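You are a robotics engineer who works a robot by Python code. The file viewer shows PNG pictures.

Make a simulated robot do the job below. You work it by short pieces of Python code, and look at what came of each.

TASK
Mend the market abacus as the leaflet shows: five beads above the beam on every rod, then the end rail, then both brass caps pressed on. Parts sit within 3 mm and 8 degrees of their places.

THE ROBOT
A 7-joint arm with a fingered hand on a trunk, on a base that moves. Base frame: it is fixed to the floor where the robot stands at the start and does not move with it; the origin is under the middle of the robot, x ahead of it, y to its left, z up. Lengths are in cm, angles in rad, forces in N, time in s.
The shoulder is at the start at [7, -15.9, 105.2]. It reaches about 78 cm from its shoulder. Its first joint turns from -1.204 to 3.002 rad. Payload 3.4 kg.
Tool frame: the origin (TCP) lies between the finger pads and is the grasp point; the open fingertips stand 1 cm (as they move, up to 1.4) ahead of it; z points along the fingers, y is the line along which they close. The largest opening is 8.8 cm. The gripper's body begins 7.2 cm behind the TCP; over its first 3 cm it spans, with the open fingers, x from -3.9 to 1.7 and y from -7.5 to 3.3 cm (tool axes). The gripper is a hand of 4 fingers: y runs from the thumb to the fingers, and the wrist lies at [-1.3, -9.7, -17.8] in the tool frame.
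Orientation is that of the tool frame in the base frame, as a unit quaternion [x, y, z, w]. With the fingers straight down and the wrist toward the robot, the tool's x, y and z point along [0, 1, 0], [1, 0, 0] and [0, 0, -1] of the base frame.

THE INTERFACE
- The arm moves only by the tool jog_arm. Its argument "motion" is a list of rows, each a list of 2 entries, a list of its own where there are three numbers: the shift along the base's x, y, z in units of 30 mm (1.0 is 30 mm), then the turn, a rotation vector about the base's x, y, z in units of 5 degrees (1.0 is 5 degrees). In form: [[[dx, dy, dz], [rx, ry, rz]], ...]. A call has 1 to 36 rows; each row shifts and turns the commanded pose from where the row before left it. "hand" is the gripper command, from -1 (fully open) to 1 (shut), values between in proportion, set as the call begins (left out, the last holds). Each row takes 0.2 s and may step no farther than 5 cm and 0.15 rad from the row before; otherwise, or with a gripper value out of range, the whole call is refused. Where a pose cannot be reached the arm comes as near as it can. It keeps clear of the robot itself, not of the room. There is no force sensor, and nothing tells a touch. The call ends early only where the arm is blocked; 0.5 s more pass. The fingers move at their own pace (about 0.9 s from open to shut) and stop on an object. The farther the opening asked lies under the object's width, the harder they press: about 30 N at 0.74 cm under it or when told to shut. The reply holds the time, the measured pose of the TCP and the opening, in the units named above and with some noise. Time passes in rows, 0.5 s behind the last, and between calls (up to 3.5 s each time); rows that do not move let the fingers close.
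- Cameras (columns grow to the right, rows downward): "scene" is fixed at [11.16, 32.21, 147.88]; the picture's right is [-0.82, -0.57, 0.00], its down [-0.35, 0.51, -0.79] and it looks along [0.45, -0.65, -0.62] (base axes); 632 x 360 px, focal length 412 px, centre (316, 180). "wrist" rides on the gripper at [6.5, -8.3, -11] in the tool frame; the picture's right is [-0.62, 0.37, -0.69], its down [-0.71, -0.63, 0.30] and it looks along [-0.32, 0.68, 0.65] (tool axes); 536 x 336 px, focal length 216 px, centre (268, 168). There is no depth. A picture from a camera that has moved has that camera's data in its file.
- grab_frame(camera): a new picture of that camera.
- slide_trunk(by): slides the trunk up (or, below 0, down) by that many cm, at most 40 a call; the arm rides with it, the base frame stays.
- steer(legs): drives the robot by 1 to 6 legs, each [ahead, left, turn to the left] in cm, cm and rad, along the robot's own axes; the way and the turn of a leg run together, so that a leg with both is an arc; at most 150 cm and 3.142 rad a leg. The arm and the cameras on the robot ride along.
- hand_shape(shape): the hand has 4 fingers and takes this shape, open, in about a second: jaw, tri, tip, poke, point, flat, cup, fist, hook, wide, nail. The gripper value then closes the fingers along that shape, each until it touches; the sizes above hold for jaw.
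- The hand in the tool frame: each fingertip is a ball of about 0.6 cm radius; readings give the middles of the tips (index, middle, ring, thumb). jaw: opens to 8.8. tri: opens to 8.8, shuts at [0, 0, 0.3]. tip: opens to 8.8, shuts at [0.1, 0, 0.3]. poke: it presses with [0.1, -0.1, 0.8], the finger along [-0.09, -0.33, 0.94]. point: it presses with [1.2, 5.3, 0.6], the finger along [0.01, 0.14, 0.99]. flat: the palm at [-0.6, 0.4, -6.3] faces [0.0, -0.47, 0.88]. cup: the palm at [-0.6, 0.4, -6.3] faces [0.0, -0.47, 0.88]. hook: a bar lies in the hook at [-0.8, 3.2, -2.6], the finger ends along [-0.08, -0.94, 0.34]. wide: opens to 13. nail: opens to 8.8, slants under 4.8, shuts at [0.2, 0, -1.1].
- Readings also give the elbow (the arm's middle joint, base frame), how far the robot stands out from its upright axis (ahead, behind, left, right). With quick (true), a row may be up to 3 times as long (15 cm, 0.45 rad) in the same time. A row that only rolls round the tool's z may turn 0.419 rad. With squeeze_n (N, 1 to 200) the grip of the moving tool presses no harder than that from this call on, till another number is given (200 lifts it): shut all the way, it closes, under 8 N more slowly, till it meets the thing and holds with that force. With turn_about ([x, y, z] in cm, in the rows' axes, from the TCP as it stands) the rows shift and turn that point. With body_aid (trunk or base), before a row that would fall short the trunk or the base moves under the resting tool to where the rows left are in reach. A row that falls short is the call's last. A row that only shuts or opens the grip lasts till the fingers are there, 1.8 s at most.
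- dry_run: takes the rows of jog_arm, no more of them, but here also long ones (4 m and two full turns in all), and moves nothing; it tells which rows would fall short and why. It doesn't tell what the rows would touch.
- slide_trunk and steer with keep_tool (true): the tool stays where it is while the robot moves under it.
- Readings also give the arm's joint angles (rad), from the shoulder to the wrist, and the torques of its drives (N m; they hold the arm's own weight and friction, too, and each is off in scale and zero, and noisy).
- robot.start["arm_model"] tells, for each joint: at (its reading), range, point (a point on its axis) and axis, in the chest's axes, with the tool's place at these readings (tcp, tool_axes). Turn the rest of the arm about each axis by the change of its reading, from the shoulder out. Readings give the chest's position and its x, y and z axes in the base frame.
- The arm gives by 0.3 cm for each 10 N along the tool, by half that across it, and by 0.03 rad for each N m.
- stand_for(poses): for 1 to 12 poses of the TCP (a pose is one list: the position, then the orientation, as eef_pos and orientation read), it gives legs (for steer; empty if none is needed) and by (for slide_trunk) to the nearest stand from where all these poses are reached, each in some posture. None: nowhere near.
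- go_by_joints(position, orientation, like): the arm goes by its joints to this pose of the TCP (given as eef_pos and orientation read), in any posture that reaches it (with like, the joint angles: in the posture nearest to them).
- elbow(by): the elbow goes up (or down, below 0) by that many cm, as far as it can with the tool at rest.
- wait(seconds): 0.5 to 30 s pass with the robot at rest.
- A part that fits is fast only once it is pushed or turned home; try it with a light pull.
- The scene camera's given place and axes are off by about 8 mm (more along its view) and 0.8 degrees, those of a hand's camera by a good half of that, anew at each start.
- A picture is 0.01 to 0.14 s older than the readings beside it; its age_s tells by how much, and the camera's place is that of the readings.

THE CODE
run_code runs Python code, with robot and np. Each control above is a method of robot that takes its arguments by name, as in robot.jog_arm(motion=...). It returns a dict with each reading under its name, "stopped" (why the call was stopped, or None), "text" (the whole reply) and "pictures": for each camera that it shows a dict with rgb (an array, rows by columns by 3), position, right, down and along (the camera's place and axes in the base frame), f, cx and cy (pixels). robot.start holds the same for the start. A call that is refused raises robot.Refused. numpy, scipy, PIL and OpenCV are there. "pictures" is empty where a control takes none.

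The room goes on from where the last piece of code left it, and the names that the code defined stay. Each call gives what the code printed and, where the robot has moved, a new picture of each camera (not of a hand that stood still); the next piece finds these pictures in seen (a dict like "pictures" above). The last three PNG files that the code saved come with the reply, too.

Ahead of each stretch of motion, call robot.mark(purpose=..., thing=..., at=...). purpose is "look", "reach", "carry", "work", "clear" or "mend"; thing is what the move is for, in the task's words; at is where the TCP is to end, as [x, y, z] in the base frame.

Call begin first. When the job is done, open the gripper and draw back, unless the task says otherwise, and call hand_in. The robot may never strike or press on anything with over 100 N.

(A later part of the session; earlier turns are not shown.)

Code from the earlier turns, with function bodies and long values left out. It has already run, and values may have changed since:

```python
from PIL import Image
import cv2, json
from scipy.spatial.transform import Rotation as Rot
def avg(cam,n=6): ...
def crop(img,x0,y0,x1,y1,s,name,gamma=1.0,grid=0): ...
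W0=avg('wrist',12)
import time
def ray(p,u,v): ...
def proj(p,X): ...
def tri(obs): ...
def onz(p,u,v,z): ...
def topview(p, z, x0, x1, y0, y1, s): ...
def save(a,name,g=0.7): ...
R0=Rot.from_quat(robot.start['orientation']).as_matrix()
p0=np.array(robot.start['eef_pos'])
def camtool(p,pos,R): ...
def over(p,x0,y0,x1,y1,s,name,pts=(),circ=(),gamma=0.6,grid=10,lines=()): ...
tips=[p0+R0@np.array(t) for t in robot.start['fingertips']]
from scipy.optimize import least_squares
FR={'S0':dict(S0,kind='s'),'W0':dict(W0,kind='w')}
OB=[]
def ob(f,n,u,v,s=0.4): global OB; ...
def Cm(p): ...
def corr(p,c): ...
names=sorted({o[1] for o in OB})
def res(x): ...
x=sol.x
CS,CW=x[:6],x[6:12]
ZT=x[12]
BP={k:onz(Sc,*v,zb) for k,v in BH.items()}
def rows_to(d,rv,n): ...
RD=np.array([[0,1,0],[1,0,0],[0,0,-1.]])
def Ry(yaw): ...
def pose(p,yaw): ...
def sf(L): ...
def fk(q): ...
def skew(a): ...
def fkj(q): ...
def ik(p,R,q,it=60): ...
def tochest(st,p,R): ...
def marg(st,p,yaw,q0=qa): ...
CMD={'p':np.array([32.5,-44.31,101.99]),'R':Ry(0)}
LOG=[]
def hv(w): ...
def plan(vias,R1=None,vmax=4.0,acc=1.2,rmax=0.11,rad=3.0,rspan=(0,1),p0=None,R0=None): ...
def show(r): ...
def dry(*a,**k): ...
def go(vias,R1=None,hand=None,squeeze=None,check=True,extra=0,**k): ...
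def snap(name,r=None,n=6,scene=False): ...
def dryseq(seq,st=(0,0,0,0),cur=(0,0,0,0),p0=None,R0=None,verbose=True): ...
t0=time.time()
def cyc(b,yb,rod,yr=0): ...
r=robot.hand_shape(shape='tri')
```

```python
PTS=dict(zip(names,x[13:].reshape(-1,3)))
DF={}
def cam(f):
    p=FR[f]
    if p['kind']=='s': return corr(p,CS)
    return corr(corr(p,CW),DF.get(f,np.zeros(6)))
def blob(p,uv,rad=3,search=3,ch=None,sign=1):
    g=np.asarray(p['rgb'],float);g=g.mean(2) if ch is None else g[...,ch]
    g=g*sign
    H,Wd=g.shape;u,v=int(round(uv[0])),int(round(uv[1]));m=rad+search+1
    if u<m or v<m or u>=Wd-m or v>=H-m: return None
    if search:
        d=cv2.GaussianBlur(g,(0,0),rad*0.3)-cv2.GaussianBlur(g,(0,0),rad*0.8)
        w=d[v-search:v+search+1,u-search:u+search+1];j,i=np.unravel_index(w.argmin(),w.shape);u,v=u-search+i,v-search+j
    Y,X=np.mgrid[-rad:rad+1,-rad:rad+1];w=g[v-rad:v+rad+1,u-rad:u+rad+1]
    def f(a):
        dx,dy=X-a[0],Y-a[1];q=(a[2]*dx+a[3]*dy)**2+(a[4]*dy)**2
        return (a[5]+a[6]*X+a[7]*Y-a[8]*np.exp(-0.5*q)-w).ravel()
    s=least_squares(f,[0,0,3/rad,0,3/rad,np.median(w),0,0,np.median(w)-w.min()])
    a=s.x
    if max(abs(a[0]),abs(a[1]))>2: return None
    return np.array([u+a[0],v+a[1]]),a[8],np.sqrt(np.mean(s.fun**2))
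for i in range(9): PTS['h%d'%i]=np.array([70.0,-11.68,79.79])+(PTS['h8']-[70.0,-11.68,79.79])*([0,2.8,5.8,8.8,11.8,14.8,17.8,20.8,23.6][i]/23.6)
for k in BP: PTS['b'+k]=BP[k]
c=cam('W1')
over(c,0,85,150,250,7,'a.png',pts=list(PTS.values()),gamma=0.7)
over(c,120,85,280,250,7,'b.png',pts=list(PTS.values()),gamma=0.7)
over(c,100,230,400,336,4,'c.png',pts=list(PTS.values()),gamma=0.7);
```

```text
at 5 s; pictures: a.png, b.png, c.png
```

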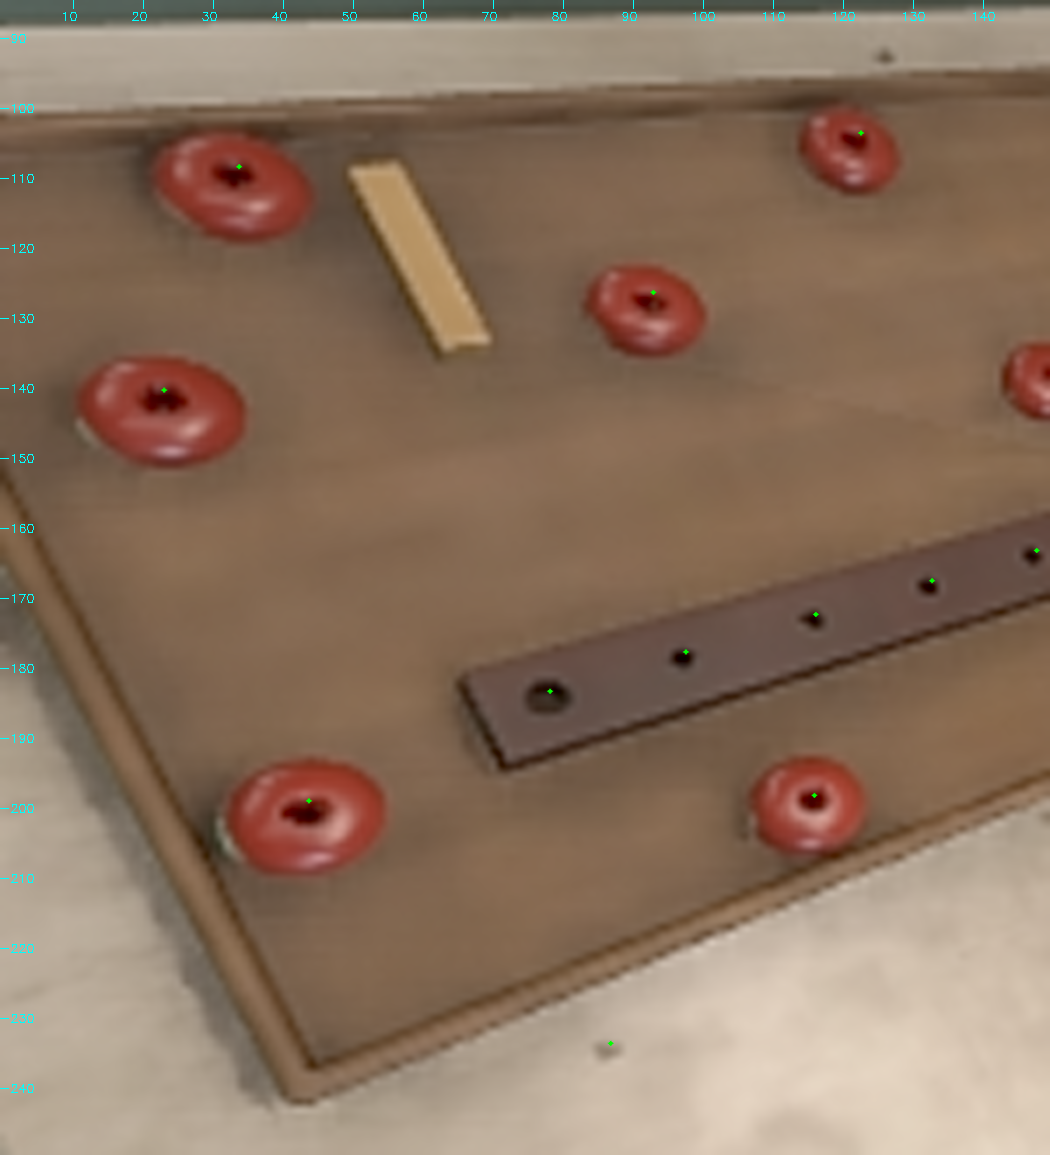

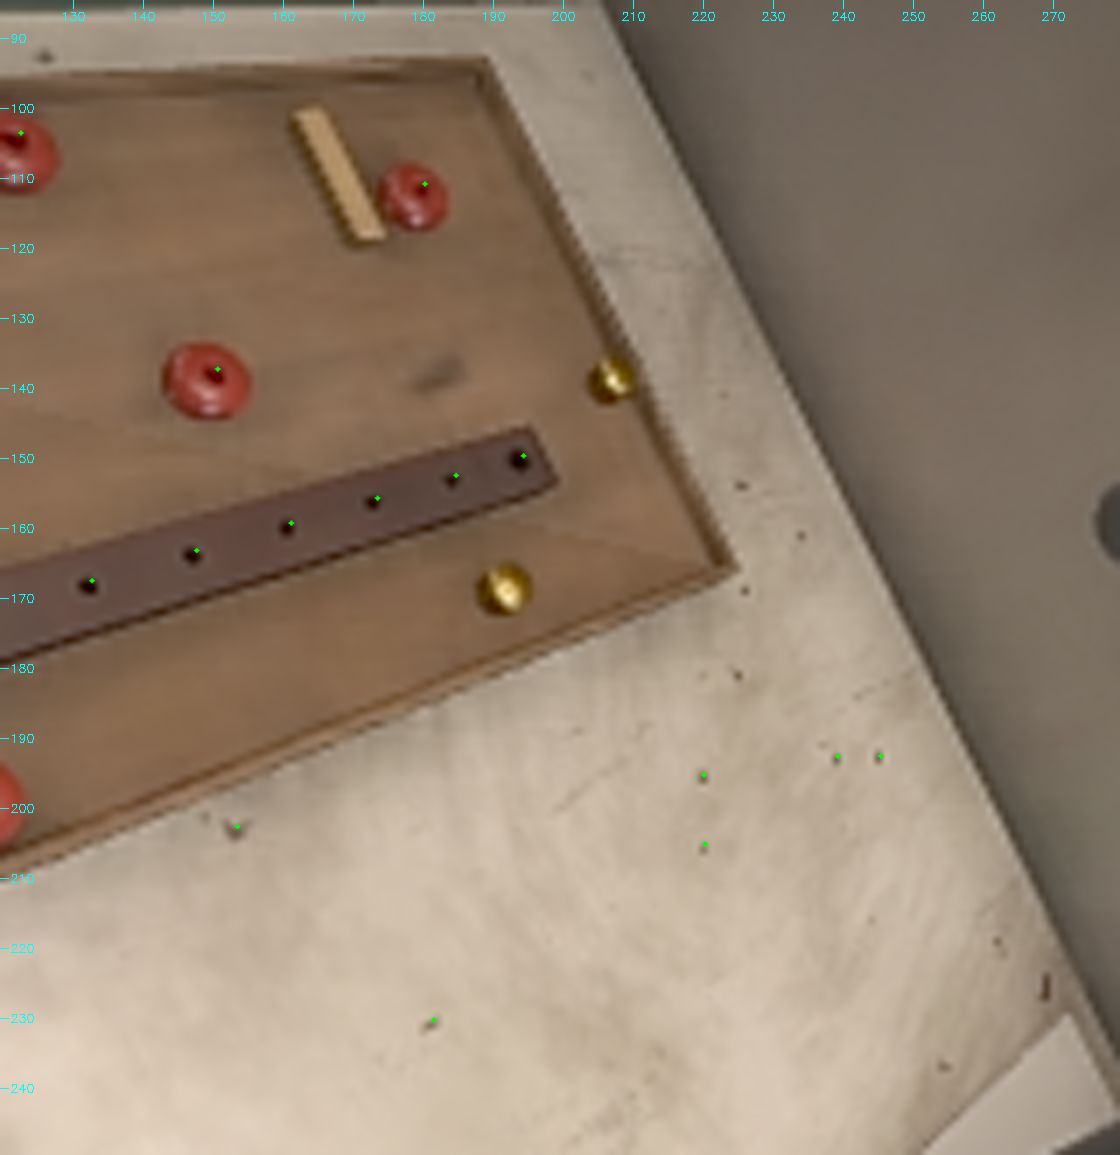

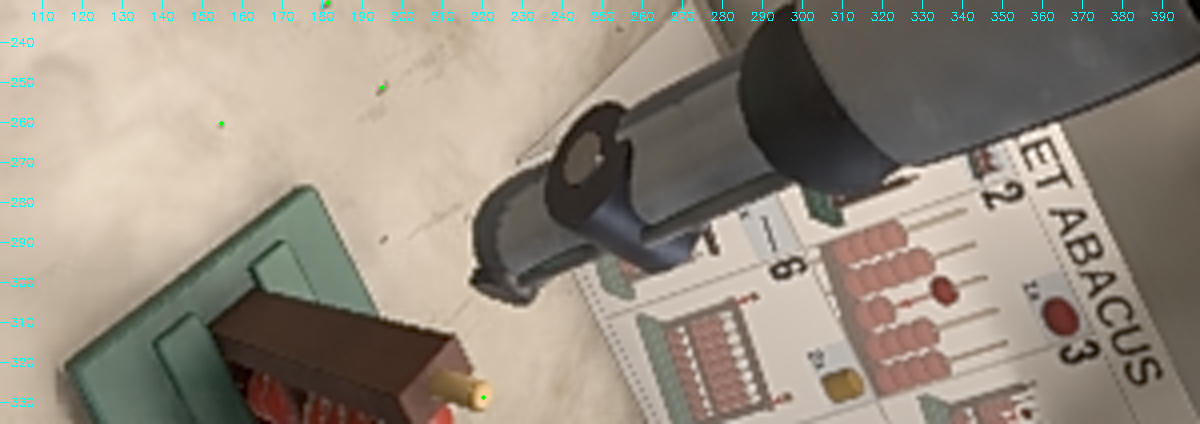

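```python
print(np.degrees(Rot.from_matrix(CMD['R']@RD.T).as_rotvec()))
r=go([(59.5,-9,97),(60.8,-6.7,85)],R1=Ry(20),hand=hv(4.0),rad=10)
print(r['text'])
snap('W2',scene=True);
c=cam('W2')
over(c,170,110,330,290,6,'a.png',pts=list(PTS.values()),gamma=0.7);
```

```text
[ 0.082  0.082 25.163]
t 8.9 pos [60.75, -6.61, 85.08] err [-0.05  0.09  0.08] rot err deg [ 0.188 -0.131  0.11 ] w 3.83 stopped None
  tips [[0.64, 2.54, 0.33], [-0.69, 2.6, 0.38], [-2.04, -0.59, -4.56], [0.04, -2.58, 0.24]] q [1.883, -0.044, -0.572, 1.681, -0.831, 0.663, 1.025] tau [16.93, -1.12, -1.66, -1.69, 0.34, 0.38, 0.02] chest [0.12, -0.08, 120.1]
time: 8.9
eef_pos: [60.75, -6.61, 85.08]
orientation: [0.573, 0.82, 0.002, 0.0]
width: 3.83
shape: tri
fingertips: [[0.64, 2.54, 0.33], [-0.69, 2.6, 0.38], [-2.04, -0.59, -4.56], [0.04, -2.58, 0.24]]
joint angles: [1.883, -0.044, -0.572, 1.681, -0.831, 0.663, 1.025]
joint torques: [16.93, -1.12, -1.66, -1.69, 0.34, 0.38, 0.02]
elbow: [38.08, -0.1, 126.51]
joints allow a turn about the tool's z of: [2.618, -1.92]
trunk travel left (down, up): [-82.3, 1.7]
robot x, y, heading: [-0.25, 0.2, 0.437]
stands out: [57.6, 25.6, 26.3, 37.6]
chest position: [0.12, -0.08, 120.1]
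chest axes: [[0.9052, 0.4251, -0.0008], [-0.4251, 0.9052, 0.001], [0.0011, -0.0006, 1.0]]
W2 cam in tool [  6.722  -8.161 -11.191] vs cmd [  6.783  -8.226 -11.26 ]
at 9 s; pictures: scene, wrist, a.png
```

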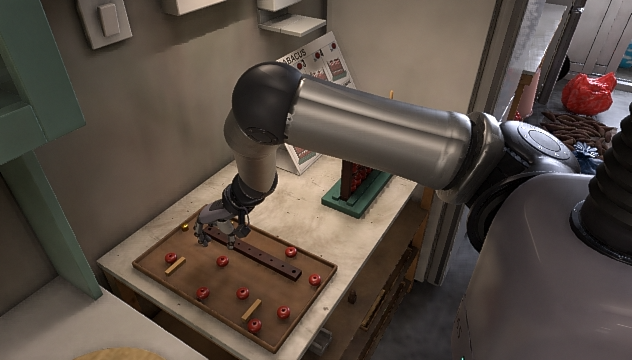

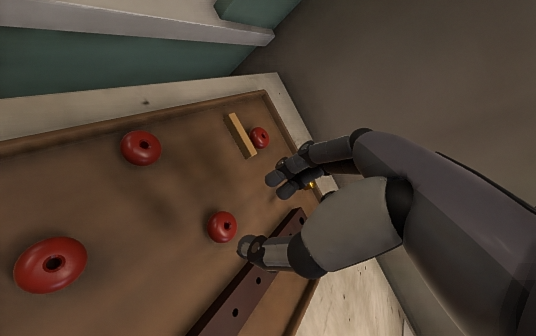

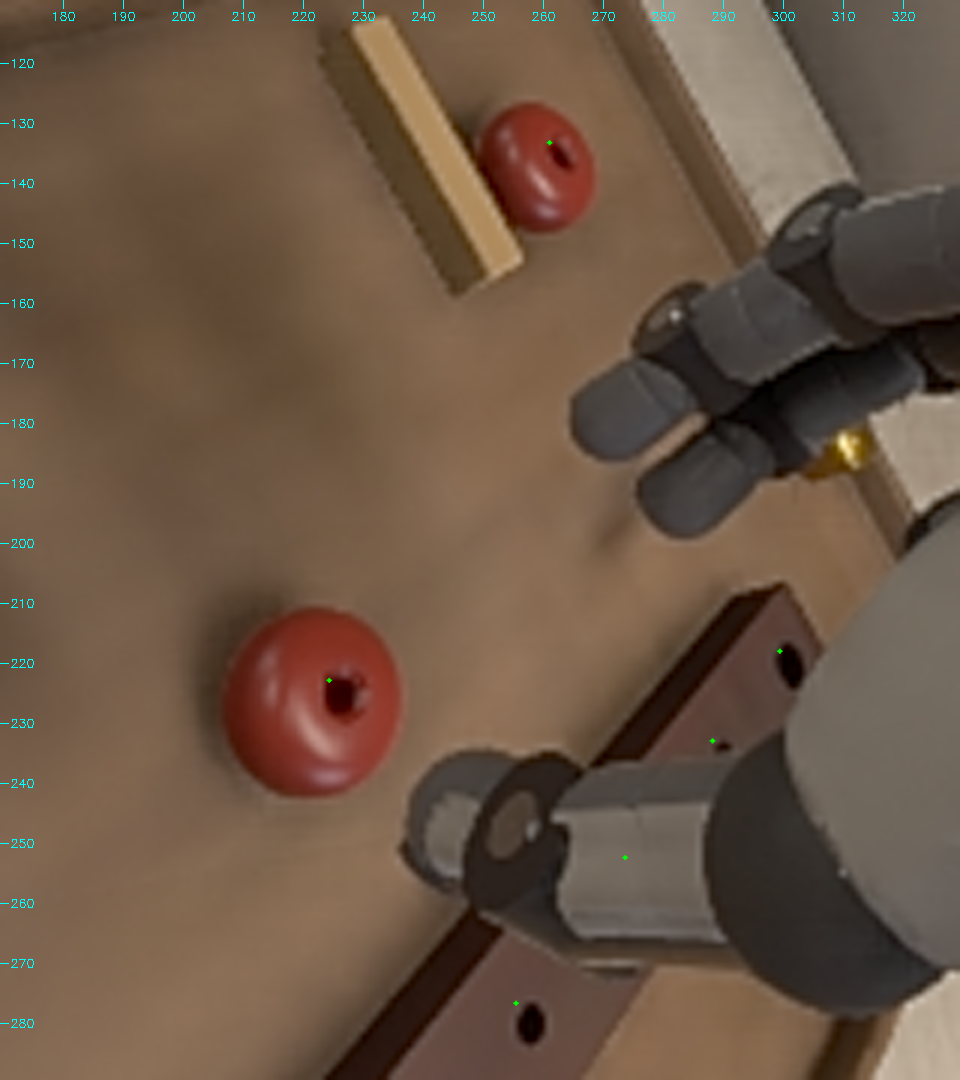

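```python
from scipy.ndimage import map_coordinates
def autoobs(f,nm,search=3,rad=3,minc=10,s=0.25):
    c=cam(f);out=[]
    for n in nm:
        if (PTS[n]-c['position'])@c['along']<3: continue
        uv=proj(c,PTS[n]);dist=(PTS[n]-c['position'])@c['along']
        size={'t':0.25,'h':0.25,'b':0.3}.get(n[0],0.25)*(1.6 if n in('h0','h8') else 1)
        rr=int(np.clip(round(2.0*size*c['f']/dist+0.5),rad,9))
        b=blob(FR[f],uv,rr,search)
        if b is None or b[1]<minc or b[2]>0.3*b[1]: continue
        ob(f,n,*b[0],s if n[0]!='b' else 0.8);out.append((n,*np.round(b[0]-uv,1).tolist()))
    print(f,out)
# more table marks, seen in the scene picture
for i,uv in enumerate([(221,201),(191,202),(187.3,210.7),(172,218),(262,166),(241.5,164),(323,190),(178.5,304),(371,222),(349.5,229.5),(392.5,144),(341,149)]):
    PTS['t%d'%(10+i)]=onz(cam('S0'),*uv,ZT)
TN=[n for n in PTS if n[0]=='t'];HN=['h%d'%i for i in range(9)];BN=['b'+k for k in BP]
autoobs('S0',TN+HN,search=1,rad=2);autoobs('W0',[n for n in TN if n not in('t20','t21')],search=2);autoobs('W1',[n for n in TN if n not in('t20','t21')]+HN,search=2)
def ellsil(c,X,a,cc,n=48,axis=np.array([0,0,1.])):
    """silhouette points (3D) of a spheroid"""
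    A=a*np.eye(3)+(cc-a)*np.outer(axis,axis);o=np.linalg.solve(A,c['position']-X);L=np.linalg.norm(o);d=o/L
    e1=np.cross(d,axis);e1/=np.linalg.norm(e1);e2=np.cross(d,e1);t=np.arange(n)[:,None]*2*np.pi/n
    return X+(d/L+np.sqrt(1-1/L**2)*(np.cos(t)*e1+np.sin(t)*e2))@A
def elldist(c,uv,X,a,cc,axis=np.array([0,0,1.])):
    """signed px distance of picture points from a spheroid's outline"""
    Ai=np.eye(3)/a+(1/cc-1/a)*np.outer(axis,axis);o=Ai@(c['position']-X)
    def g(uv):
        d=(c['along']+np.outer((uv[:,0]+0.5-c['cx'])/c['f'],c['right'])+np.outer((uv[:,1]+0.5-c['cy'])/c['f'],c['down']))@Ai
        d/=np.linalg.norm(d,axis=1)[:,None];return np.linalg.norm(np.cross(o,d),axis=1)-1
    g0=g(uv);return g0/np.hypot(g(uv+[0.1,0])-g0,g(uv+[0,0.1])-g0)*0.1
def rededges(f,X,a=1.22,cc=0.85,rng=3.5,k=1.45,n=48,minc=15):
    c=cam(f);im=np.asarray(FR[f]['rgb'],float);g=im[...,0]-k*im[...,1]
    uv=proj(c,ellsil(c,X,a,cc,n));tn=np.roll(uv,-1,0)-np.roll(uv,1,0);nr=np.stack([tn[:,1],-tn[:,0]],1);nr/=np.linalg.norm(nr,axis=1)[:,None]
    if ((uv-uv.mean(0))*nr).sum()<0: nr=-nr
    s=np.arange(-rng-2,rng+2.01,0.1);E=[]
    for p_,n_ in zip(uv,nr):
        q=p_+s[:,None]*n_
        if q.min()<0 or q[:,0].max()>g.shape[1]-1 or q[:,1].max()>g.shape[0]-1: continue
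        pr=map_coordinates(g,[q[:,1],q[:,0]],order=1);d=pr[:-14]-pr[14:];i=13+d[13:-13].argmax()+7
        hi,lo=pr[max(i-18,0)],pr[min(i+18,len(pr)-1)]
        if hi-lo<minc: continue
        seg=pr[max(i-18,0):i+19];fr_=np.clip((seg-lo)/(hi-lo),0,1).sum()*0.1-0.05
        E.append(p_+(s[max(i-18,0)]+fr_)*n_)
    return np.array(E)
ED={}
BC={k:BP[k]-[0,0,0.9] for k in BP};SH=np.array([1.22,0.85])
for f,ks in [('S0','ABCDEFGH'),('W0','A'),('W1','ABCDEFGH'),('W2','EFG')]:
    for k in ks: ED[(f,k)]=rededges(f,BC[k],rng=2 if f!='W2' else 6)
def showE(f,box,s,name,E,lines=()):
    x0,y0,x1,y1=box;a=over(cam(f),*box,s,name,lines=lines,gamma=0.7)
    for e in E:
        for uv in e: cv2.circle(a,(int((uv[0]-x0+0.5)*s),int((uv[1]-y0+0.5)*s)),1,(0,255,255),-1)
    Image.fromarray(a).save(name)
showE('W2',(0,110,280,336),4,'a.png',[ED[k] for k in ED if k[0]=='W2'],[ellsil(cam('W2'),BC[k],*SH) for k in 'EFG'])
showE('W1',(0,90,200,220),6,'b.png',[ED[k] for k in ED if k[0]=='W1'])
over(cam('W2'),180,200,440,336,5,'c.png',pts=list(PTS.values()),gamma=0.7);
```

```text
S0 [('t1', 0.5, 0.3), ('t2', 0.2, -0.0), ('t3', 0.0, -0.2), ('t5', 0.2, 0.0), ('t6', -0.1, 0.3), ('t7', 0.1, -0.1), ('t8', -0.1, -0.2), ('t9', 0.2, -0.1), ('t10', 0.1, 0.2), ('t11', 0.2, -0.1), ('t12', 0.1, -0.0), ('t13', 0.2, -0.3), ('t14', 0.6, 0.4), ('t15', -0.0, 0.0), ('t16', 0.2, 0.3), ('t17', -0.0, -0.2), ('t18', 0.2, 0.2), ('t19', -0.1, -2.5), ('t20', 0.1, 0.1), ('h0', 0.5, -1.1), ('h1', 0.3, 0.3), ('h2', 0.3, 0.3), ('h3', 0.1, 0.1), ('h4', 0.1, -0.0), ('h5', -0.0, 0.3), ('h6', 0.0, -0.1), ('h7', 0.0, 0.0), ('h8', 0.1, 0.0)]
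W0 [('t1', -0.1, 0.1), ('t2', 0.1, -0.0), ('t3', 0.2, 0.1), ('t4', 0.1, -0.0), ('t5', -0.0, 0.1), ('t6', -0.0, 0.0), ('t7', 0.0, 0.2), ('t8', -0.0, 0.4), ('t9', 0.1, 0.0), ('t10', -0.5, -0.1), ('t11', -0.1, 0.2), ('t18', 0.6, 0.1)]
W1 [('t1', -0.5, 0.8), ('t2', -0.2, 0.6), ('t3', -0.1, 0.7), ('t4', -0.4, 0.9), ('t5', -0.5, 1.1), ('t6', -0.3, 0.3), ('t7', -0.1, 0.7), ('t8', -0.2, 0.5), ('t9', -0.3, 0.2), ('t10', -0.7, 0.3), ('t11', -0.2, 0.7), ('t12', -0.5, 0.6), ('t13', -0.1, 1.0), ('t14', -0.3, 0.0), ('t15', -0.2, 0.1), ('t16', 0.7, 0.3), ('t17', -0.7, 0.8), ('h0', -0.6, 0.6), ('h1', -0.6, 0.9), ('h2', -0.7, 0.8), ('h3', -0.6, 0.8), ('h4', -0.7, 0.8), ('h5', -0.5, 0.9), ('h6', -0.4, 0.8), ('h7', -0.5, 0.9), ('h8', -0.1, 0.7)]
at 9 s; pictures: a.png, b.png, c.png
```

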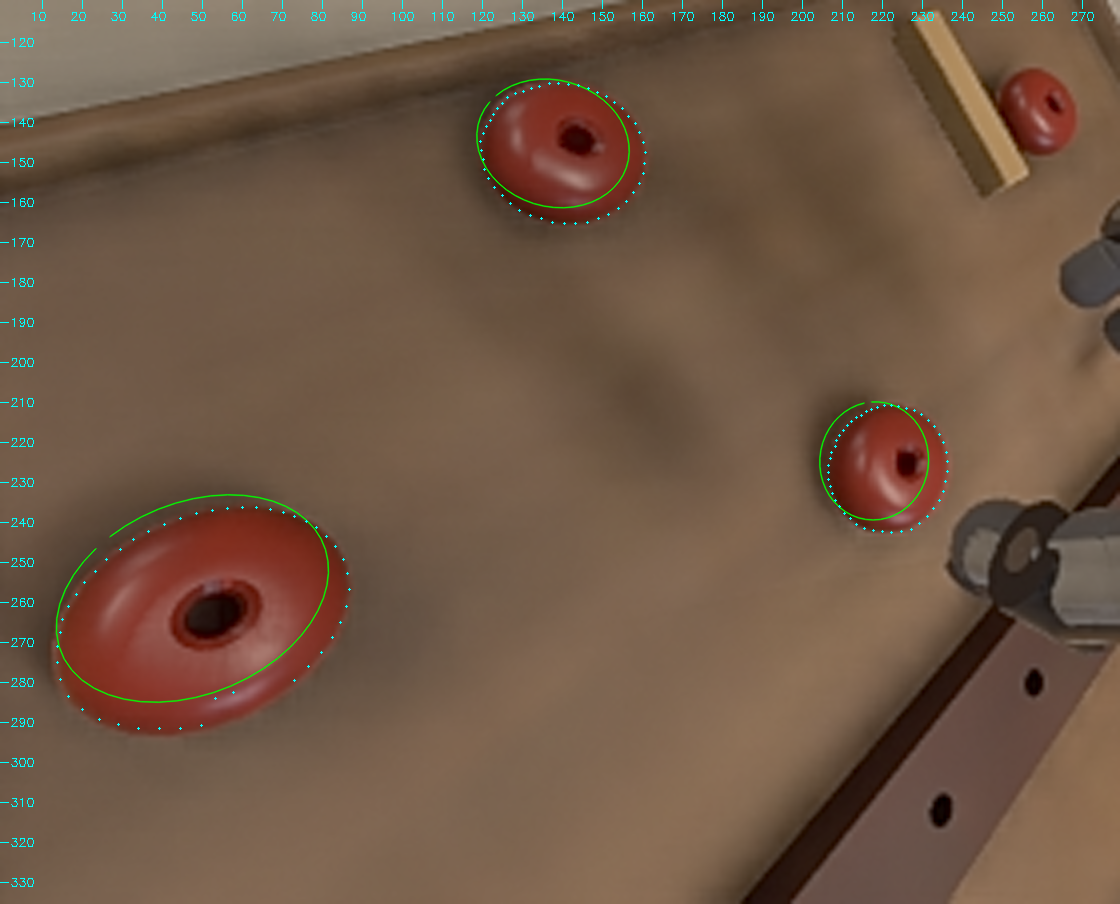

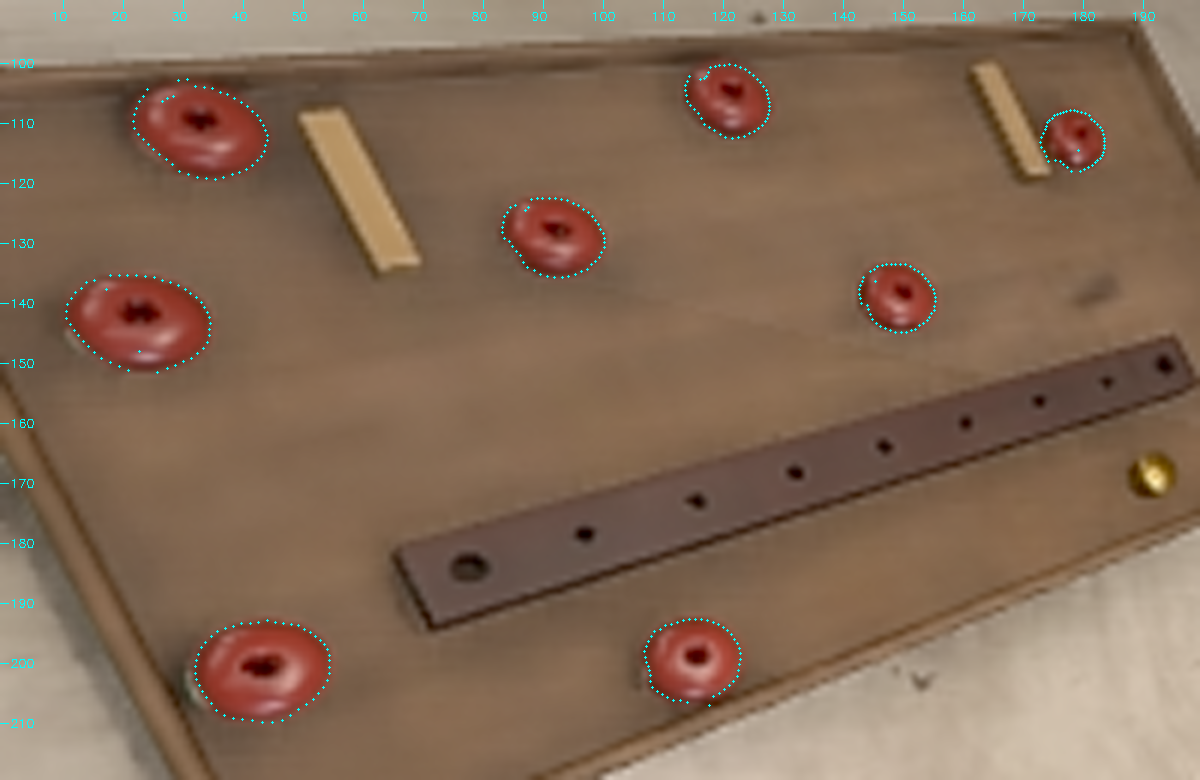

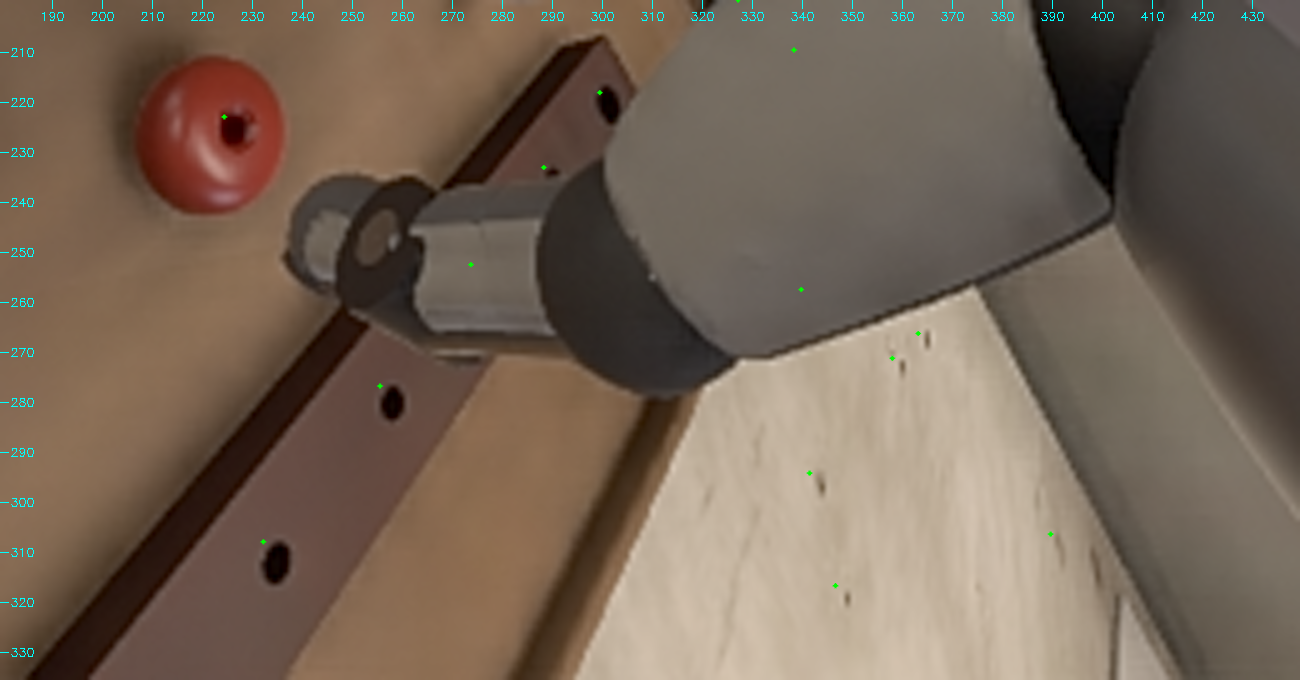

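```python
OB=[o for o in OB if o[1] not in('t19','t20','t21','bA','bB')]
autoobs('W2',['t6','t7','t8','t9','t17','h0','h3','h4'],search=5)
def camtool2(f):
    p=FR[f];r=p['r'];return np.array(r['eef_pos']),Rot.from_quat(r['orientation']).as_matrix()
FR['W0']['r']=robot.start
# nominal camera in tool frame (mean)
CT=np.array([6.695,-8.18,-11.11]);CR=camtool(W0,p0,R0)[1]
def toolpose(p):
    """tool pose implied by a nominal wrist camera record"""
    C=Cm(p);R=C@CR.T;u,_,v=np.linalg.svd(R);R=u@v;return p['position']-R@CT,R
TIPOBS=[('W0',(0.48,4.93,0.16),(284,161),1.5),('W0',(-0.89,4.98,0.24),(294,173),1.5),('W0',(-2.3,5.01,0.01),(307,183.3),1.5),('W0',(0.01,-4.99,0.12),(228,288),3),
        ('W2',(0.64,2.54,0.33),(272,178.7),1.5),('W2',(-0.69,2.6,0.38),(283.2,191.5),1.5),('W2',(0.04,-2.58,0.24),(248.5,246),2)]
SFIX=[(tips[0],(408,130),1.0),(tips[3],(454.5,143.5),1.0)]
EXTRA=[]
def BA(sp=0.06,sr=0.0015,verbose=True,usetips=1.0):
    global CS,CW,ZT,SH,ZB
    cnt={}
    for o in OB: cnt[o[1]]=cnt.get(o[1],0)+1
    nm=sorted(n for n in cnt if cnt[n]>=2);wf=sorted({o[0] for o in OB if o[0][0]=='W'}|{k[0] for k in ED if k[0][0]=='W'});bk=sorted({k[1] for k in ED})
    ix={n:i for i,n in enumerate(nm)};byf={}
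    for f,n,u,v,s in OB:
        if n in ix: byf.setdefault(f,[]).append((ix[n],u,v,s))
    byf={f:np.array(v) for f,v in byf.items()}
    x0=np.concatenate([CS,CW,[ZT,np.mean([BC[k][2] for k in bk])],SH]+[DF.get(f,np.zeros(6)) for f in wf]+[PTS[n] for n in nm]+[BC[k][:2] for k in bk])
    a=16+6*len(wf);b=a+3*len(nm);tt=[ix[n] for n in nm if n[0]=='t'];hh=[ix[n] for n in nm if n[0]=='h']
    frames=sorted(set(byf)|{k[0] for k in ED})
    cache={}
    def getcam(f,c1,c2):
        key=(f,c1.tobytes(),None if c2 is None else c2.tobytes())
        if key not in cache:
            if len(cache)>5000: cache.clear()
            q=corr(FR[f],c1);cache[key]=q if c2 is None else corr(q,c2)
        return key,cache[key]
    ec={}
    def res(x,parts=False):
        cs,cw,zt,zb,sh=x[:6],x[6:12],x[12],x[13],x[14:16];D=x[16:a].reshape(-1,6);X=x[a:b].reshape(-1,3);B=x[b:].reshape(-1,2)
        F={};K={}
        for f in frames: K[f],F[f]=getcam(f,cs,None) if f[0]=='S' else getcam(f,cw,D[wf.index(f)])
        r={'prior':np.r_[cs[:3]/[0.6,0.6,0.9],cs[3:]/0.01,cw[:3]/[0.4,0.4,0.6],cw[3:]/0.006],'D':(D/([sp]*3+[sr]*3)).ravel()}
        for f,o in byf.items(): r[f]=((proj(F[f],X[o[:,0].astype(int)])-o[:,1:3])/o[:,3:]).ravel()
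        for (f,k),E in ED.items():
            if len(E)>5:
                key=(K[f],k,B[bk.index(k)].tobytes(),zb,sh.tobytes())
                if key not in ec:
                    if len(ec)>20000: ec.clear()
                    ec[key]=elldist(F[f],E,np.r_[B[bk.index(k)],zb],*sh)/0.8
                r[f+k]=ec[key]
        ct=corr(dict(position=CT,right=CR[:,0],down=CR[:,1],along=CR[:,2],f=W0['f'],cx=W0['cx'],cy=W0['cy']),cw)
        r['tips']=usetips*np.concatenate([(proj(ct,T)-uv)/s for f,T,uv,s in TIPOBS]+[(proj(F['S0'],T)-uv)/s for T,uv,s in SFIX])
        r['plane']=np.r_[(X[tt,2]-zt)/0.005,(X[hh,2]-X[hh,2].mean())/0.005]
        for i,fn in enumerate(EXTRA): r['x%d'%i]=np.asarray(fn({n:X[ix[n]] for n in nm},F))
        return r if parts else np.concatenate(list(r.values()))
    s=least_squares(res,x0,loss='soft_l1',f_scale=1.5,x_scale='jac',max_nfev=30);x=s.x
    CS,CW,ZT,ZB,SH=x[:6],x[6:12],x[12],x[13],x[14:16]
    for f,d in zip(wf,x[16:a].reshape(-1,6)): DF[f]=d
    for n,X in zip(nm,x[a:b].reshape(-1,3)): PTS[n]=X
    for k,B in zip(bk,x[b:].reshape(-1,2)): BC[k]=np.r_[B,ZB]
    sd=np.sqrt(np.diag(np.linalg.pinv(s.jac.T@s.jac)))
    if verbose:
        print('CS',CS,'CW',CW,'+-',sd[6:12],'ZT',round(ZT,3),round(sd[12],3),'ZB',round(ZB,3),'SH',SH)
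        print({k:round(float(np.sqrt(np.mean(v**2))),2) for k,v in res(x,True).items()})
        for f in wf: print(f,DF[f][:3],np.degrees(DF[f][3:]))
        print('tips',res(x,True)['tips'])
    return res(x,True),dict(zip(nm,sd[a:b].reshape(-1,3)))
t0=time.time();rr,sd=BA(verbose=False)
for f,k in list(ED): ED[(f,k)]=rededges(f,BC[k],*SH,rng=1.0 if f!='W2' else 2)
rr,sd=BA();print(time.time()-t0)
for n in HN+['dL','r1','r2','r3']: print(n,PTS[n],sd[n])
for k in BC: print(k,BC[k])
```

```text
W2 [('t6', 2.2, 2.3), ('t7', 2.7, 2.9), ('t8', 2.0, 1.9), ('t9', -2.0, -5.4), ('t17', 1.6, 2.4), ('h0', 2.1, 2.5), ('h3', 2.5, 3.6), ('h4', 2.7, 4.3)]
CS [ 0.31  -0.015  0.736  0.009  0.011 -0.004] CW [-0.599  0.222  0.788  0.005  0.004  0.007] +- [0.056 0.061 0.156 0.002 0.002 0.002] ZT 78.063 0.152 ZB 79.475 SH [1.265 1.052]
{'prior': 0.91, 'D': 0.34, 'S0': 0.8, 'W0': 0.42, 'W1': 0.48, 'W2': 6.84, 'S0A': 0.83, 'S0B': 0.49, 'S0C': 0.41, 'S0D': 0.6, 'S0E': 0.27, 'S0F': 0.22, 'S0G': 0.31, 'S0H': 0.39, 'W0A': 0.68, 'W1A': 0.52, 'W1B': 0.54, 'W1C': 0.51, 'W1D': 0.64, 'W1E': 0.46, 'W1F': 0.5, 'W1G': 0.29, 'W1H': 0.37, 'W2E': 0.33, 'W2F': 0.17, 'W2G': 0.21, 'tips': 0.45, 'plane': 0.05}
W0 [-0.016 -0.025  0.017] [ 0.009 -0.036 -0.004]
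W1 [ 0.016  0.001 -0.043] [-0.026  0.007  0.037]
W2 [-0.019  0.018  0.016] [ 0.04   0.044 -0.01 ]
tips [ 0.547  0.065  0.043 -0.119 -0.738  0.068  0.93  -0.206 -0.027  0.82  -0.453  0.091  0.243 -0.374  0.561  0.554 -0.391  0.104]
5.653126955032349
h0 [ 69.684 -11.961  80.072] [0.157 0.095 0.148]
h1 [ 66.848 -12.045  80.071] [0.154 0.1   0.148]
h2 [ 63.832 -12.166  80.071] [0.148 0.096 0.148]
h3 [ 60.884 -12.289  80.071] [0.138 0.087 0.148]
h4 [ 57.894 -12.411  80.071] [0.133 0.086 0.148]
h5 [ 54.9   -12.54   80.071] [0.134 0.092 0.148]
h6 [ 51.933 -12.682  80.071] [0.13  0.089 0.148]
h7 [ 48.919 -12.809  80.071] [0.126 0.089 0.148]
h8 [ 46.155 -12.931  80.071] [0.123 0.089 0.148]
dL [ 49.244 -38.782 100.546] [0.168 0.106 0.14 ]
r1 [ 49.367 -41.567  98.891] [0.175 0.115 0.149]
r2 [ 49.465 -44.579  98.914] [0.184 0.126 0.152]
r3 [ 49.653 -47.624  98.868] [0.195 0.142 0.158]
A [ 50.252 -17.344  79.475]
B [ 41.624 -14.032  79.475]
C [42.17  -4.249 79.475]
D [44.841  1.073 79.475]
E [51.543 -3.118 79.475]
F [58.135  1.246 79.475]
G [60.753 -6.914 79.475]
H [70.529 -1.291 79.475]
at 9 s; pictures: none, as the robot has not moved
```

```python
OB=[o for o in OB if not(o[0]=='W2' and o[1]=='t9')]
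rr,sd=BA()
def truepose(f):
    """tool pose from the camera record plus the frame's fitted correction"""
    return toolpose(corr(FR[f],DF.get(f,np.zeros(6))))
pt,Rt=truepose('W2');print(pt,pt-CMD['p'],np.degrees(Rot.from_matrix(Rt@CMD['R'].T).as_rotvec()))
tgt=BC['G']-Ry(20)@np.array([0,0.06,0.32]);print(tgt)
r=go([CMD['p']+(tgt-pt)],vmax=2,acc=0.8)
snap('W3');
c=cam('W3');pt,Rt=truepose('W3');print(pt,'bead in tool',Rt.T@(BC['G']-pt))
over(c,215,160,325,280,8,'a.png',circ=[(pt+Rt@np.array(t),0.6) for t in r['fingertips']],lines=[ellsil(c,BC['G'],*SH)],gamma=0.7);
```

```text
CS [ 0.239 -0.014  0.741  0.009  0.012 -0.004] CW [-0.577  0.22   0.797  0.005  0.003  0.007] +- [0.055 0.06  0.155 0.002 0.002 0.002] ZT 78.059 0.151 ZB 79.474 SH [1.265 1.049]
{'prior': 0.89, 'D': 0.34, 'S0': 0.74, 'W0': 0.31, 'W1': 0.44, 'W2': 0.24, 'S0A': 0.83, 'S0B': 0.49, 'S0C': 0.41, 'S0D': 0.6, 'S0E': 0.27, 'S0F': 0.22, 'S0G': 0.3, 'S0H': 0.4, 'W0A': 0.68, 'W1A': 0.52, 'W1B': 0.54, 'W1C': 0.51, 'W1D': 0.64, 'W1E': 0.46, 'W1F': 0.51, 'W1G': 0.29, 'W1H': 0.37, 'W2E': 0.34, 'W2F': 0.17, 'W2G': 0.2, 'tips': 0.44, 'plane': 0.03}
W0 [-0.017 -0.021  0.014] [ 0.006 -0.027  0.002]
W1 [ 0.021 -0.002 -0.032] [-0.034  0.022  0.052]
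W2 [-0.021  0.019  0.011] [ 0.05   0.015 -0.03 ]
tips [ 0.548  0.042  0.055 -0.14  -0.717  0.051  0.874 -0.19  -0.046  0.806 -0.462  0.081  0.189 -0.362  0.534  0.51  -0.423  0.065]
[60.747 -6.637 85.149] [-0.053  0.063  0.149] [ 0.034 -0.162 -0.011]
[60.685 -6.93  79.794]
t 10.5 pos [60.63, -6.89, 79.85] err [-0.107  0.103  0.204] rot err deg [ 0.094 -0.066  0.11 ] w 3.83 stopped None
  tips [[0.64, 2.54, 0.33], [-0.69, 2.6, 0.38], [-2.04, -0.59, -4.56], [0.04, -2.58, 0.24]] q [1.721, -0.023, -0.564, 1.567, -0.721, 0.679, 0.976] tau [16.11, -0.06, -1.56, -1.82, 0.39, 0.26, 0.0] chest [0.11, -0.11, 119.77]
W3 cam in tool [  6.562  -8.329 -11.116] vs cmd [  6.667  -8.425 -11.314]
[60.523 -7.096 79.854] bead in tool [0.101 0.269 0.379]
at 10 s; pictures: scene, wrist, a.png
```

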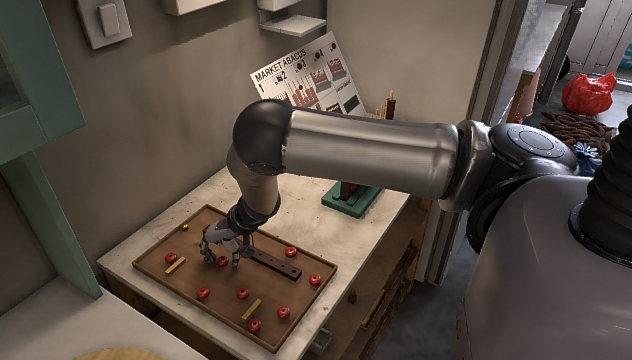

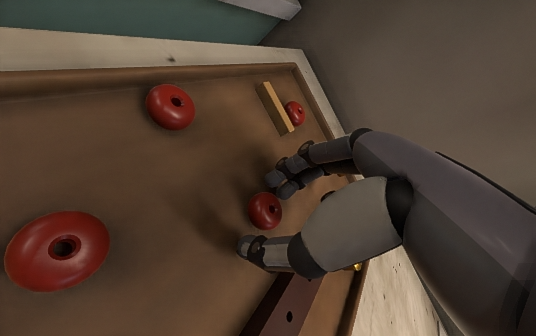

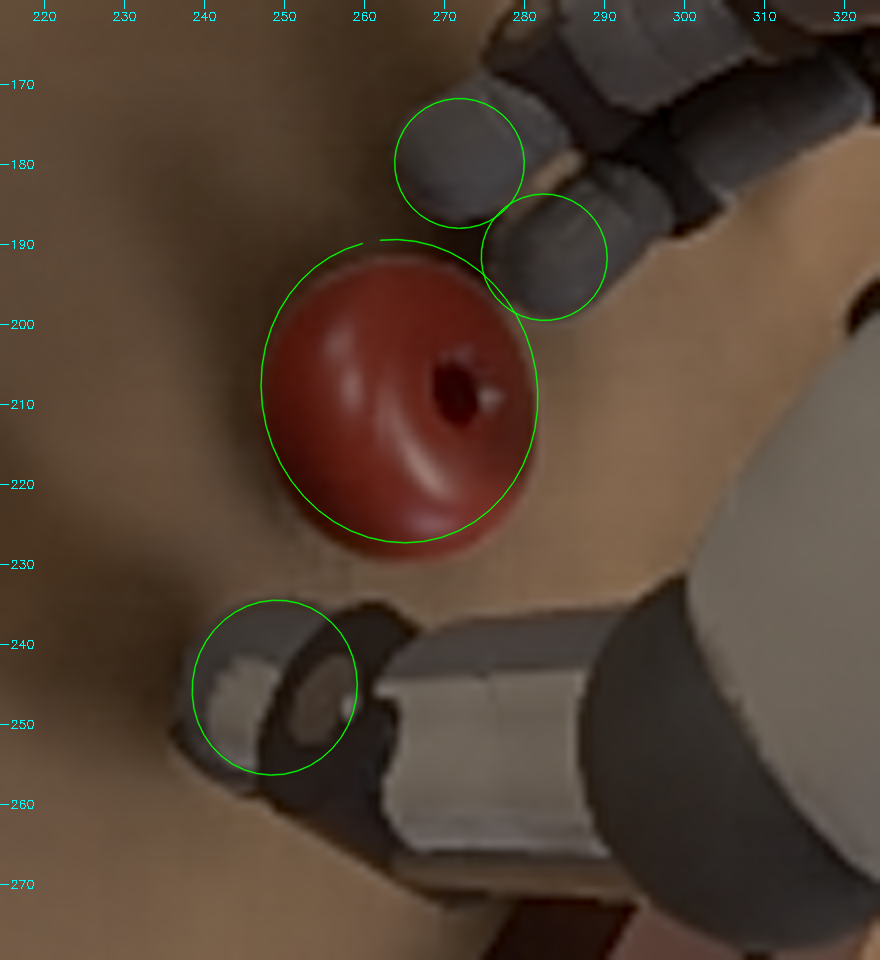

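```python
for k in 'EFG': ED[('W3',k)]=rededges('W3',BC[k],*SH,rng=4 if k!='E' else 7,minc=8)
autoobs('W3',['t6','t7','t8','t17','h3','h2'],search=3)
rr,sd=BA(sp=0.08)
for k in 'EFG': ED[('W3',k)]=rededges('W3',BC[k],*SH,rng=1.5,minc=8)
rr,sd=BA(sp=0.08,verbose=False)
pt,Rt=truepose('W3');print(pt,'bead in tool',Rt.T@(BC['G']-pt))
Z=[[0,0,0],[0,0,0]]
def grip(hand,squeeze=None,n=1):
    kw={} if squeeze is None else {'squeeze_n':squeeze}
    r=robot.jog_arm(motion=[Z]*n,hand=hand,**kw);LOG.append(r);show(r);return r
b=Rt.T@(BC['G']-pt)
if abs(b[0])<0.2 and abs(b[1])<0.3 and abs(b[2]-0.32)<0.15:
    r=grip(1,8);snap('W4');c=cam('W4');pt,Rt=truepose('W4')
    over(c,215,160,325,280,8,'a.png',circ=[(pt+Rt@np.array(t),0.6) for t in r['fingertips']],lines=[ellsil(c,BC['G'],*SH)],gamma=0.6);
```

```text
W3 [('t6', 0.2, 1.4), ('t7', 0.3, 1.4), ('t8', 0.1, 0.9), ('t17', 0.6, 2.5)]
CS [ 0.297  0.077  0.864  0.011  0.011 -0.004] CW [-0.599  0.224  0.821  0.005  0.004  0.006] +- [0.054 0.062 0.159 0.002 0.002 0.002] ZT 78.069 0.146 ZB 79.453 SH [1.271 1.014]
{'prior': 0.93, 'D': 0.46, 'S0': 0.74, 'W0': 0.32, 'W1': 0.43, 'W2': 0.3, 'W3': 0.29, 'S0A': 0.86, 'S0B': 0.5, 'S0C': 0.42, 'S0D': 0.61, 'S0E': 0.29, 'S0F': 0.21, 'S0G': 0.32, 'S0H': 0.4, 'W0A': 0.66, 'W1A': 0.53, 'W1B': 0.56, 'W1C': 0.53, 'W1D': 0.66, 'W1E': 0.47, 'W1F': 0.52, 'W1G': 0.32, 'W1H': 0.38, 'W2E': 0.22, 'W2F': 0.21, 'W2G': 0.19, 'W3E': 0.43, 'W3F': 0.18, 'W3G': 0.4, 'tips': 0.43, 'plane': 0.03}
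W0 [-0.021 -0.022  0.021] [-0.004 -0.016 -0.   ]
W1 [ 0.013  0.02  -0.046] [-0.058 -0.005  0.029]
W2 [-0.003  0.089  0.016] [ 0.05  -0.001 -0.04 ]
W3 [-0.014 -0.101 -0.001] [0.031 0.04  0.032]
tips [ 0.535  0.01   0.038 -0.157 -0.734  0.046  0.861 -0.127 -0.059  0.784 -0.476  0.073  0.177 -0.324  0.533  0.524 -0.357  0.07 ]
[60.558 -6.997 79.883] bead in tool [-0.049  0.17   0.43 ]
t 12.0 pos [60.64, -6.9, 79.86] err [-0.097  0.093  0.214] rot err deg [ 0.188 -0.131  0.11 ] w 1.86 stopped None
  tips [[0.72, 1.66, 0.35], [-0.68, 1.47, 0.3], [-2.0, -0.61, -4.9], [0.05, -1.49, 0.27]] q [1.721, -0.023, -0.564, 1.567, -0.721, 0.679, 0.974] tau [16.26, -0.54, -1.88, -1.58, 0.28, 0.31, 0.03] chest [0.11, -0.11, 119.77]
W4 cam in tool [  6.584  -8.307 -11.112] vs cmd [  6.664  -8.416 -11.314]
at 12 s; pictures: scene, wrist, a.png
```

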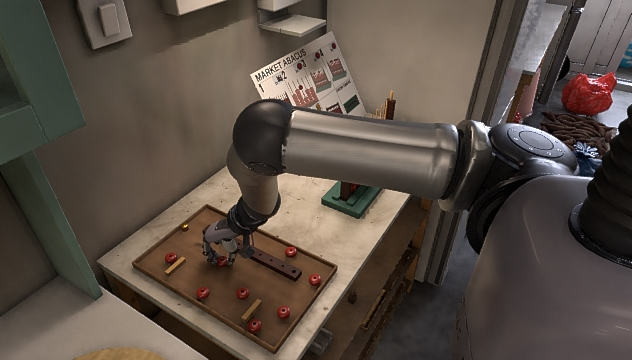

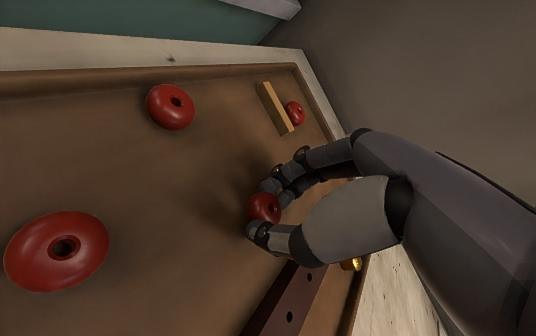

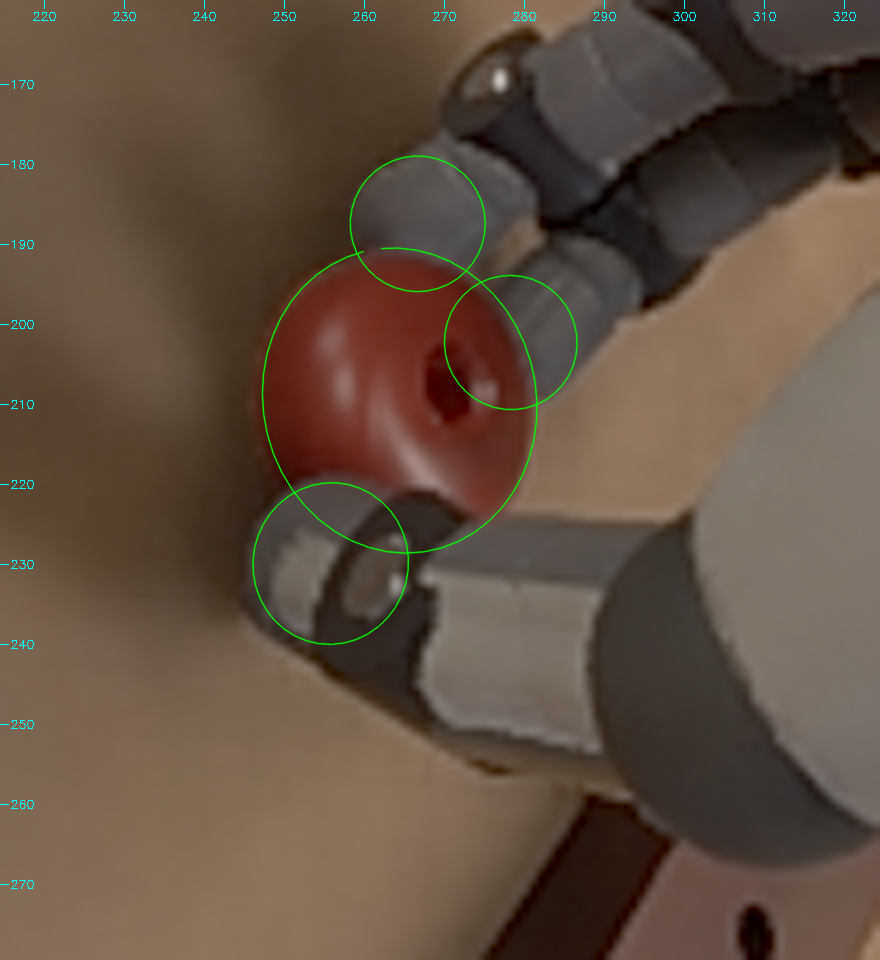

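```python
robot.mark(purpose='carry',thing='bead',at=[49.9,-53.6,98.0])
p=CMD['p'].copy()
r=go([p+[0,0,12],(52,-30,105),(49.6,-44,104)],R1=Ry(0),rad=[8,10],rspan=(0.1,0.9))
snap('W5',scene=True);c=cam('W5')
for i in range(4,8): PTS['r%d'%i]=PTS['r1']+(i-1)*np.array([0.125,-3.0,0])
PTS['dR']=PTS['dL']+[0.98,-23.55,0]
over(c,100,110,380,336,4,'a.png',pts=list(PTS.values()),gamma=0.6);
```

```text
t 16.4 pos [49.53, -43.99, 104.05] err [-0.07  0.01  0.05] rot err deg [-0.162 -0.162  0.   ] w 1.86 stopped None
  tips [[0.68, 1.51, 0.24], [-0.72, 1.46, 0.29], [-2.08, -0.41, -5.55], [0.1, -1.58, 0.19]] q [2.423, 0.543, -1.382, 1.653, -1.606, 1.025, 1.283] tau [7.07, -8.57, -1.57, -3.49, 0.51, 0.15, 0.03] chest [0.11, -0.23, 120.02]
W5 cam in tool [  6.518  -8.318 -11.182] vs cmd [  6.56  -8.42 -11.19]
at 16 s; pictures: scene, wrist, a.png
```

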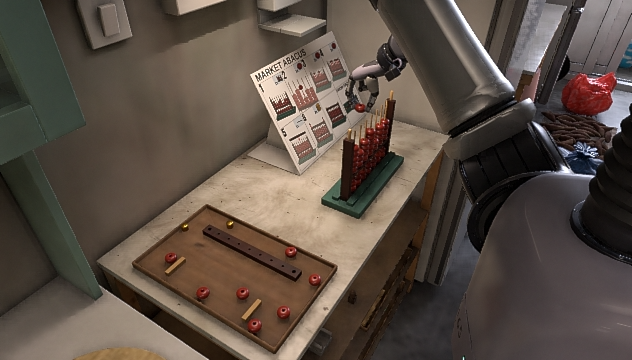

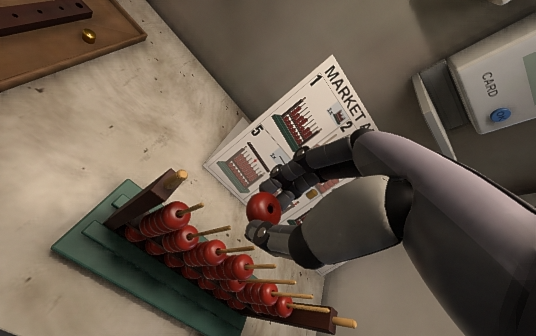

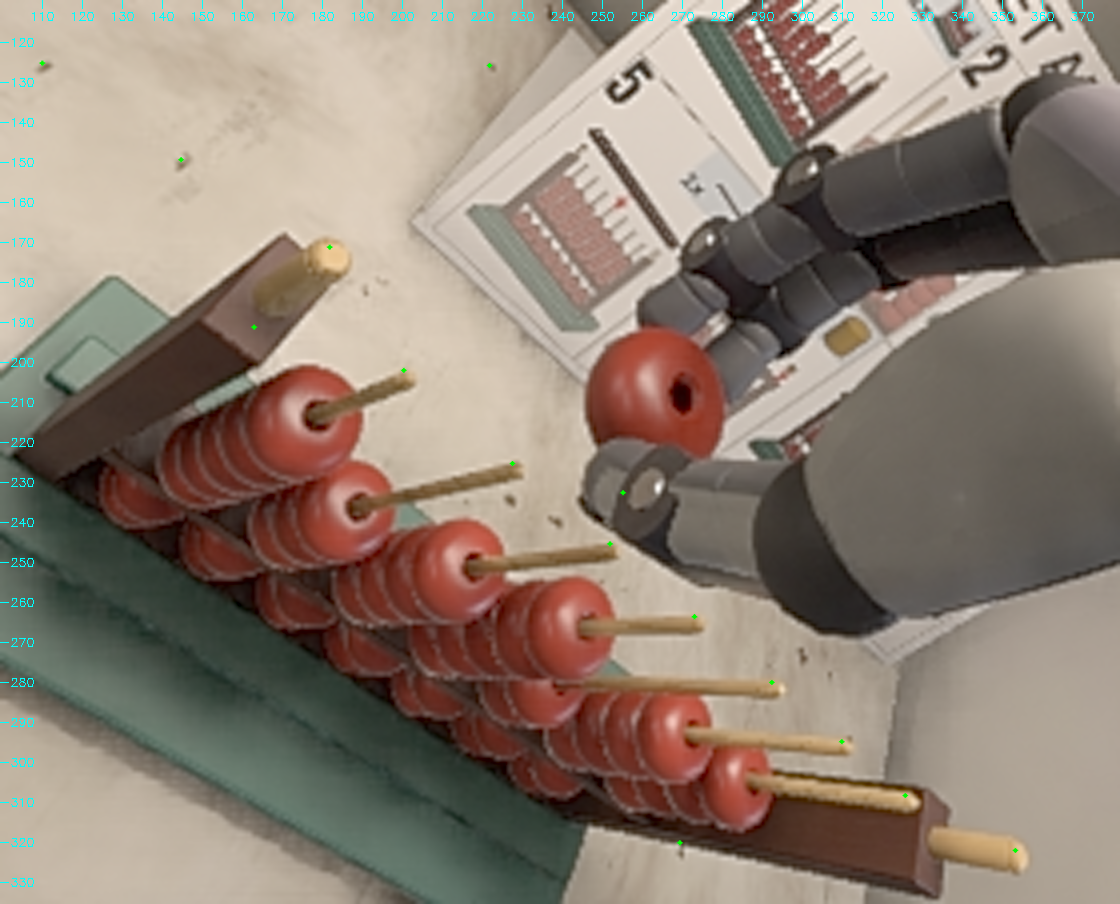

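```python
crop(FR['W5']['rgb'],155,160,260,255,11,'a.png',0.8,5)
crop(FR['W5']['rgb'],240,250,365,335,10,'b.png',0.8,5)
crop(FR['S5']['rgb'],335,80,405,160,14,'c.png',0.7,5);
```

```text
at 16 s; pictures: a.png, b.png, c.png
```

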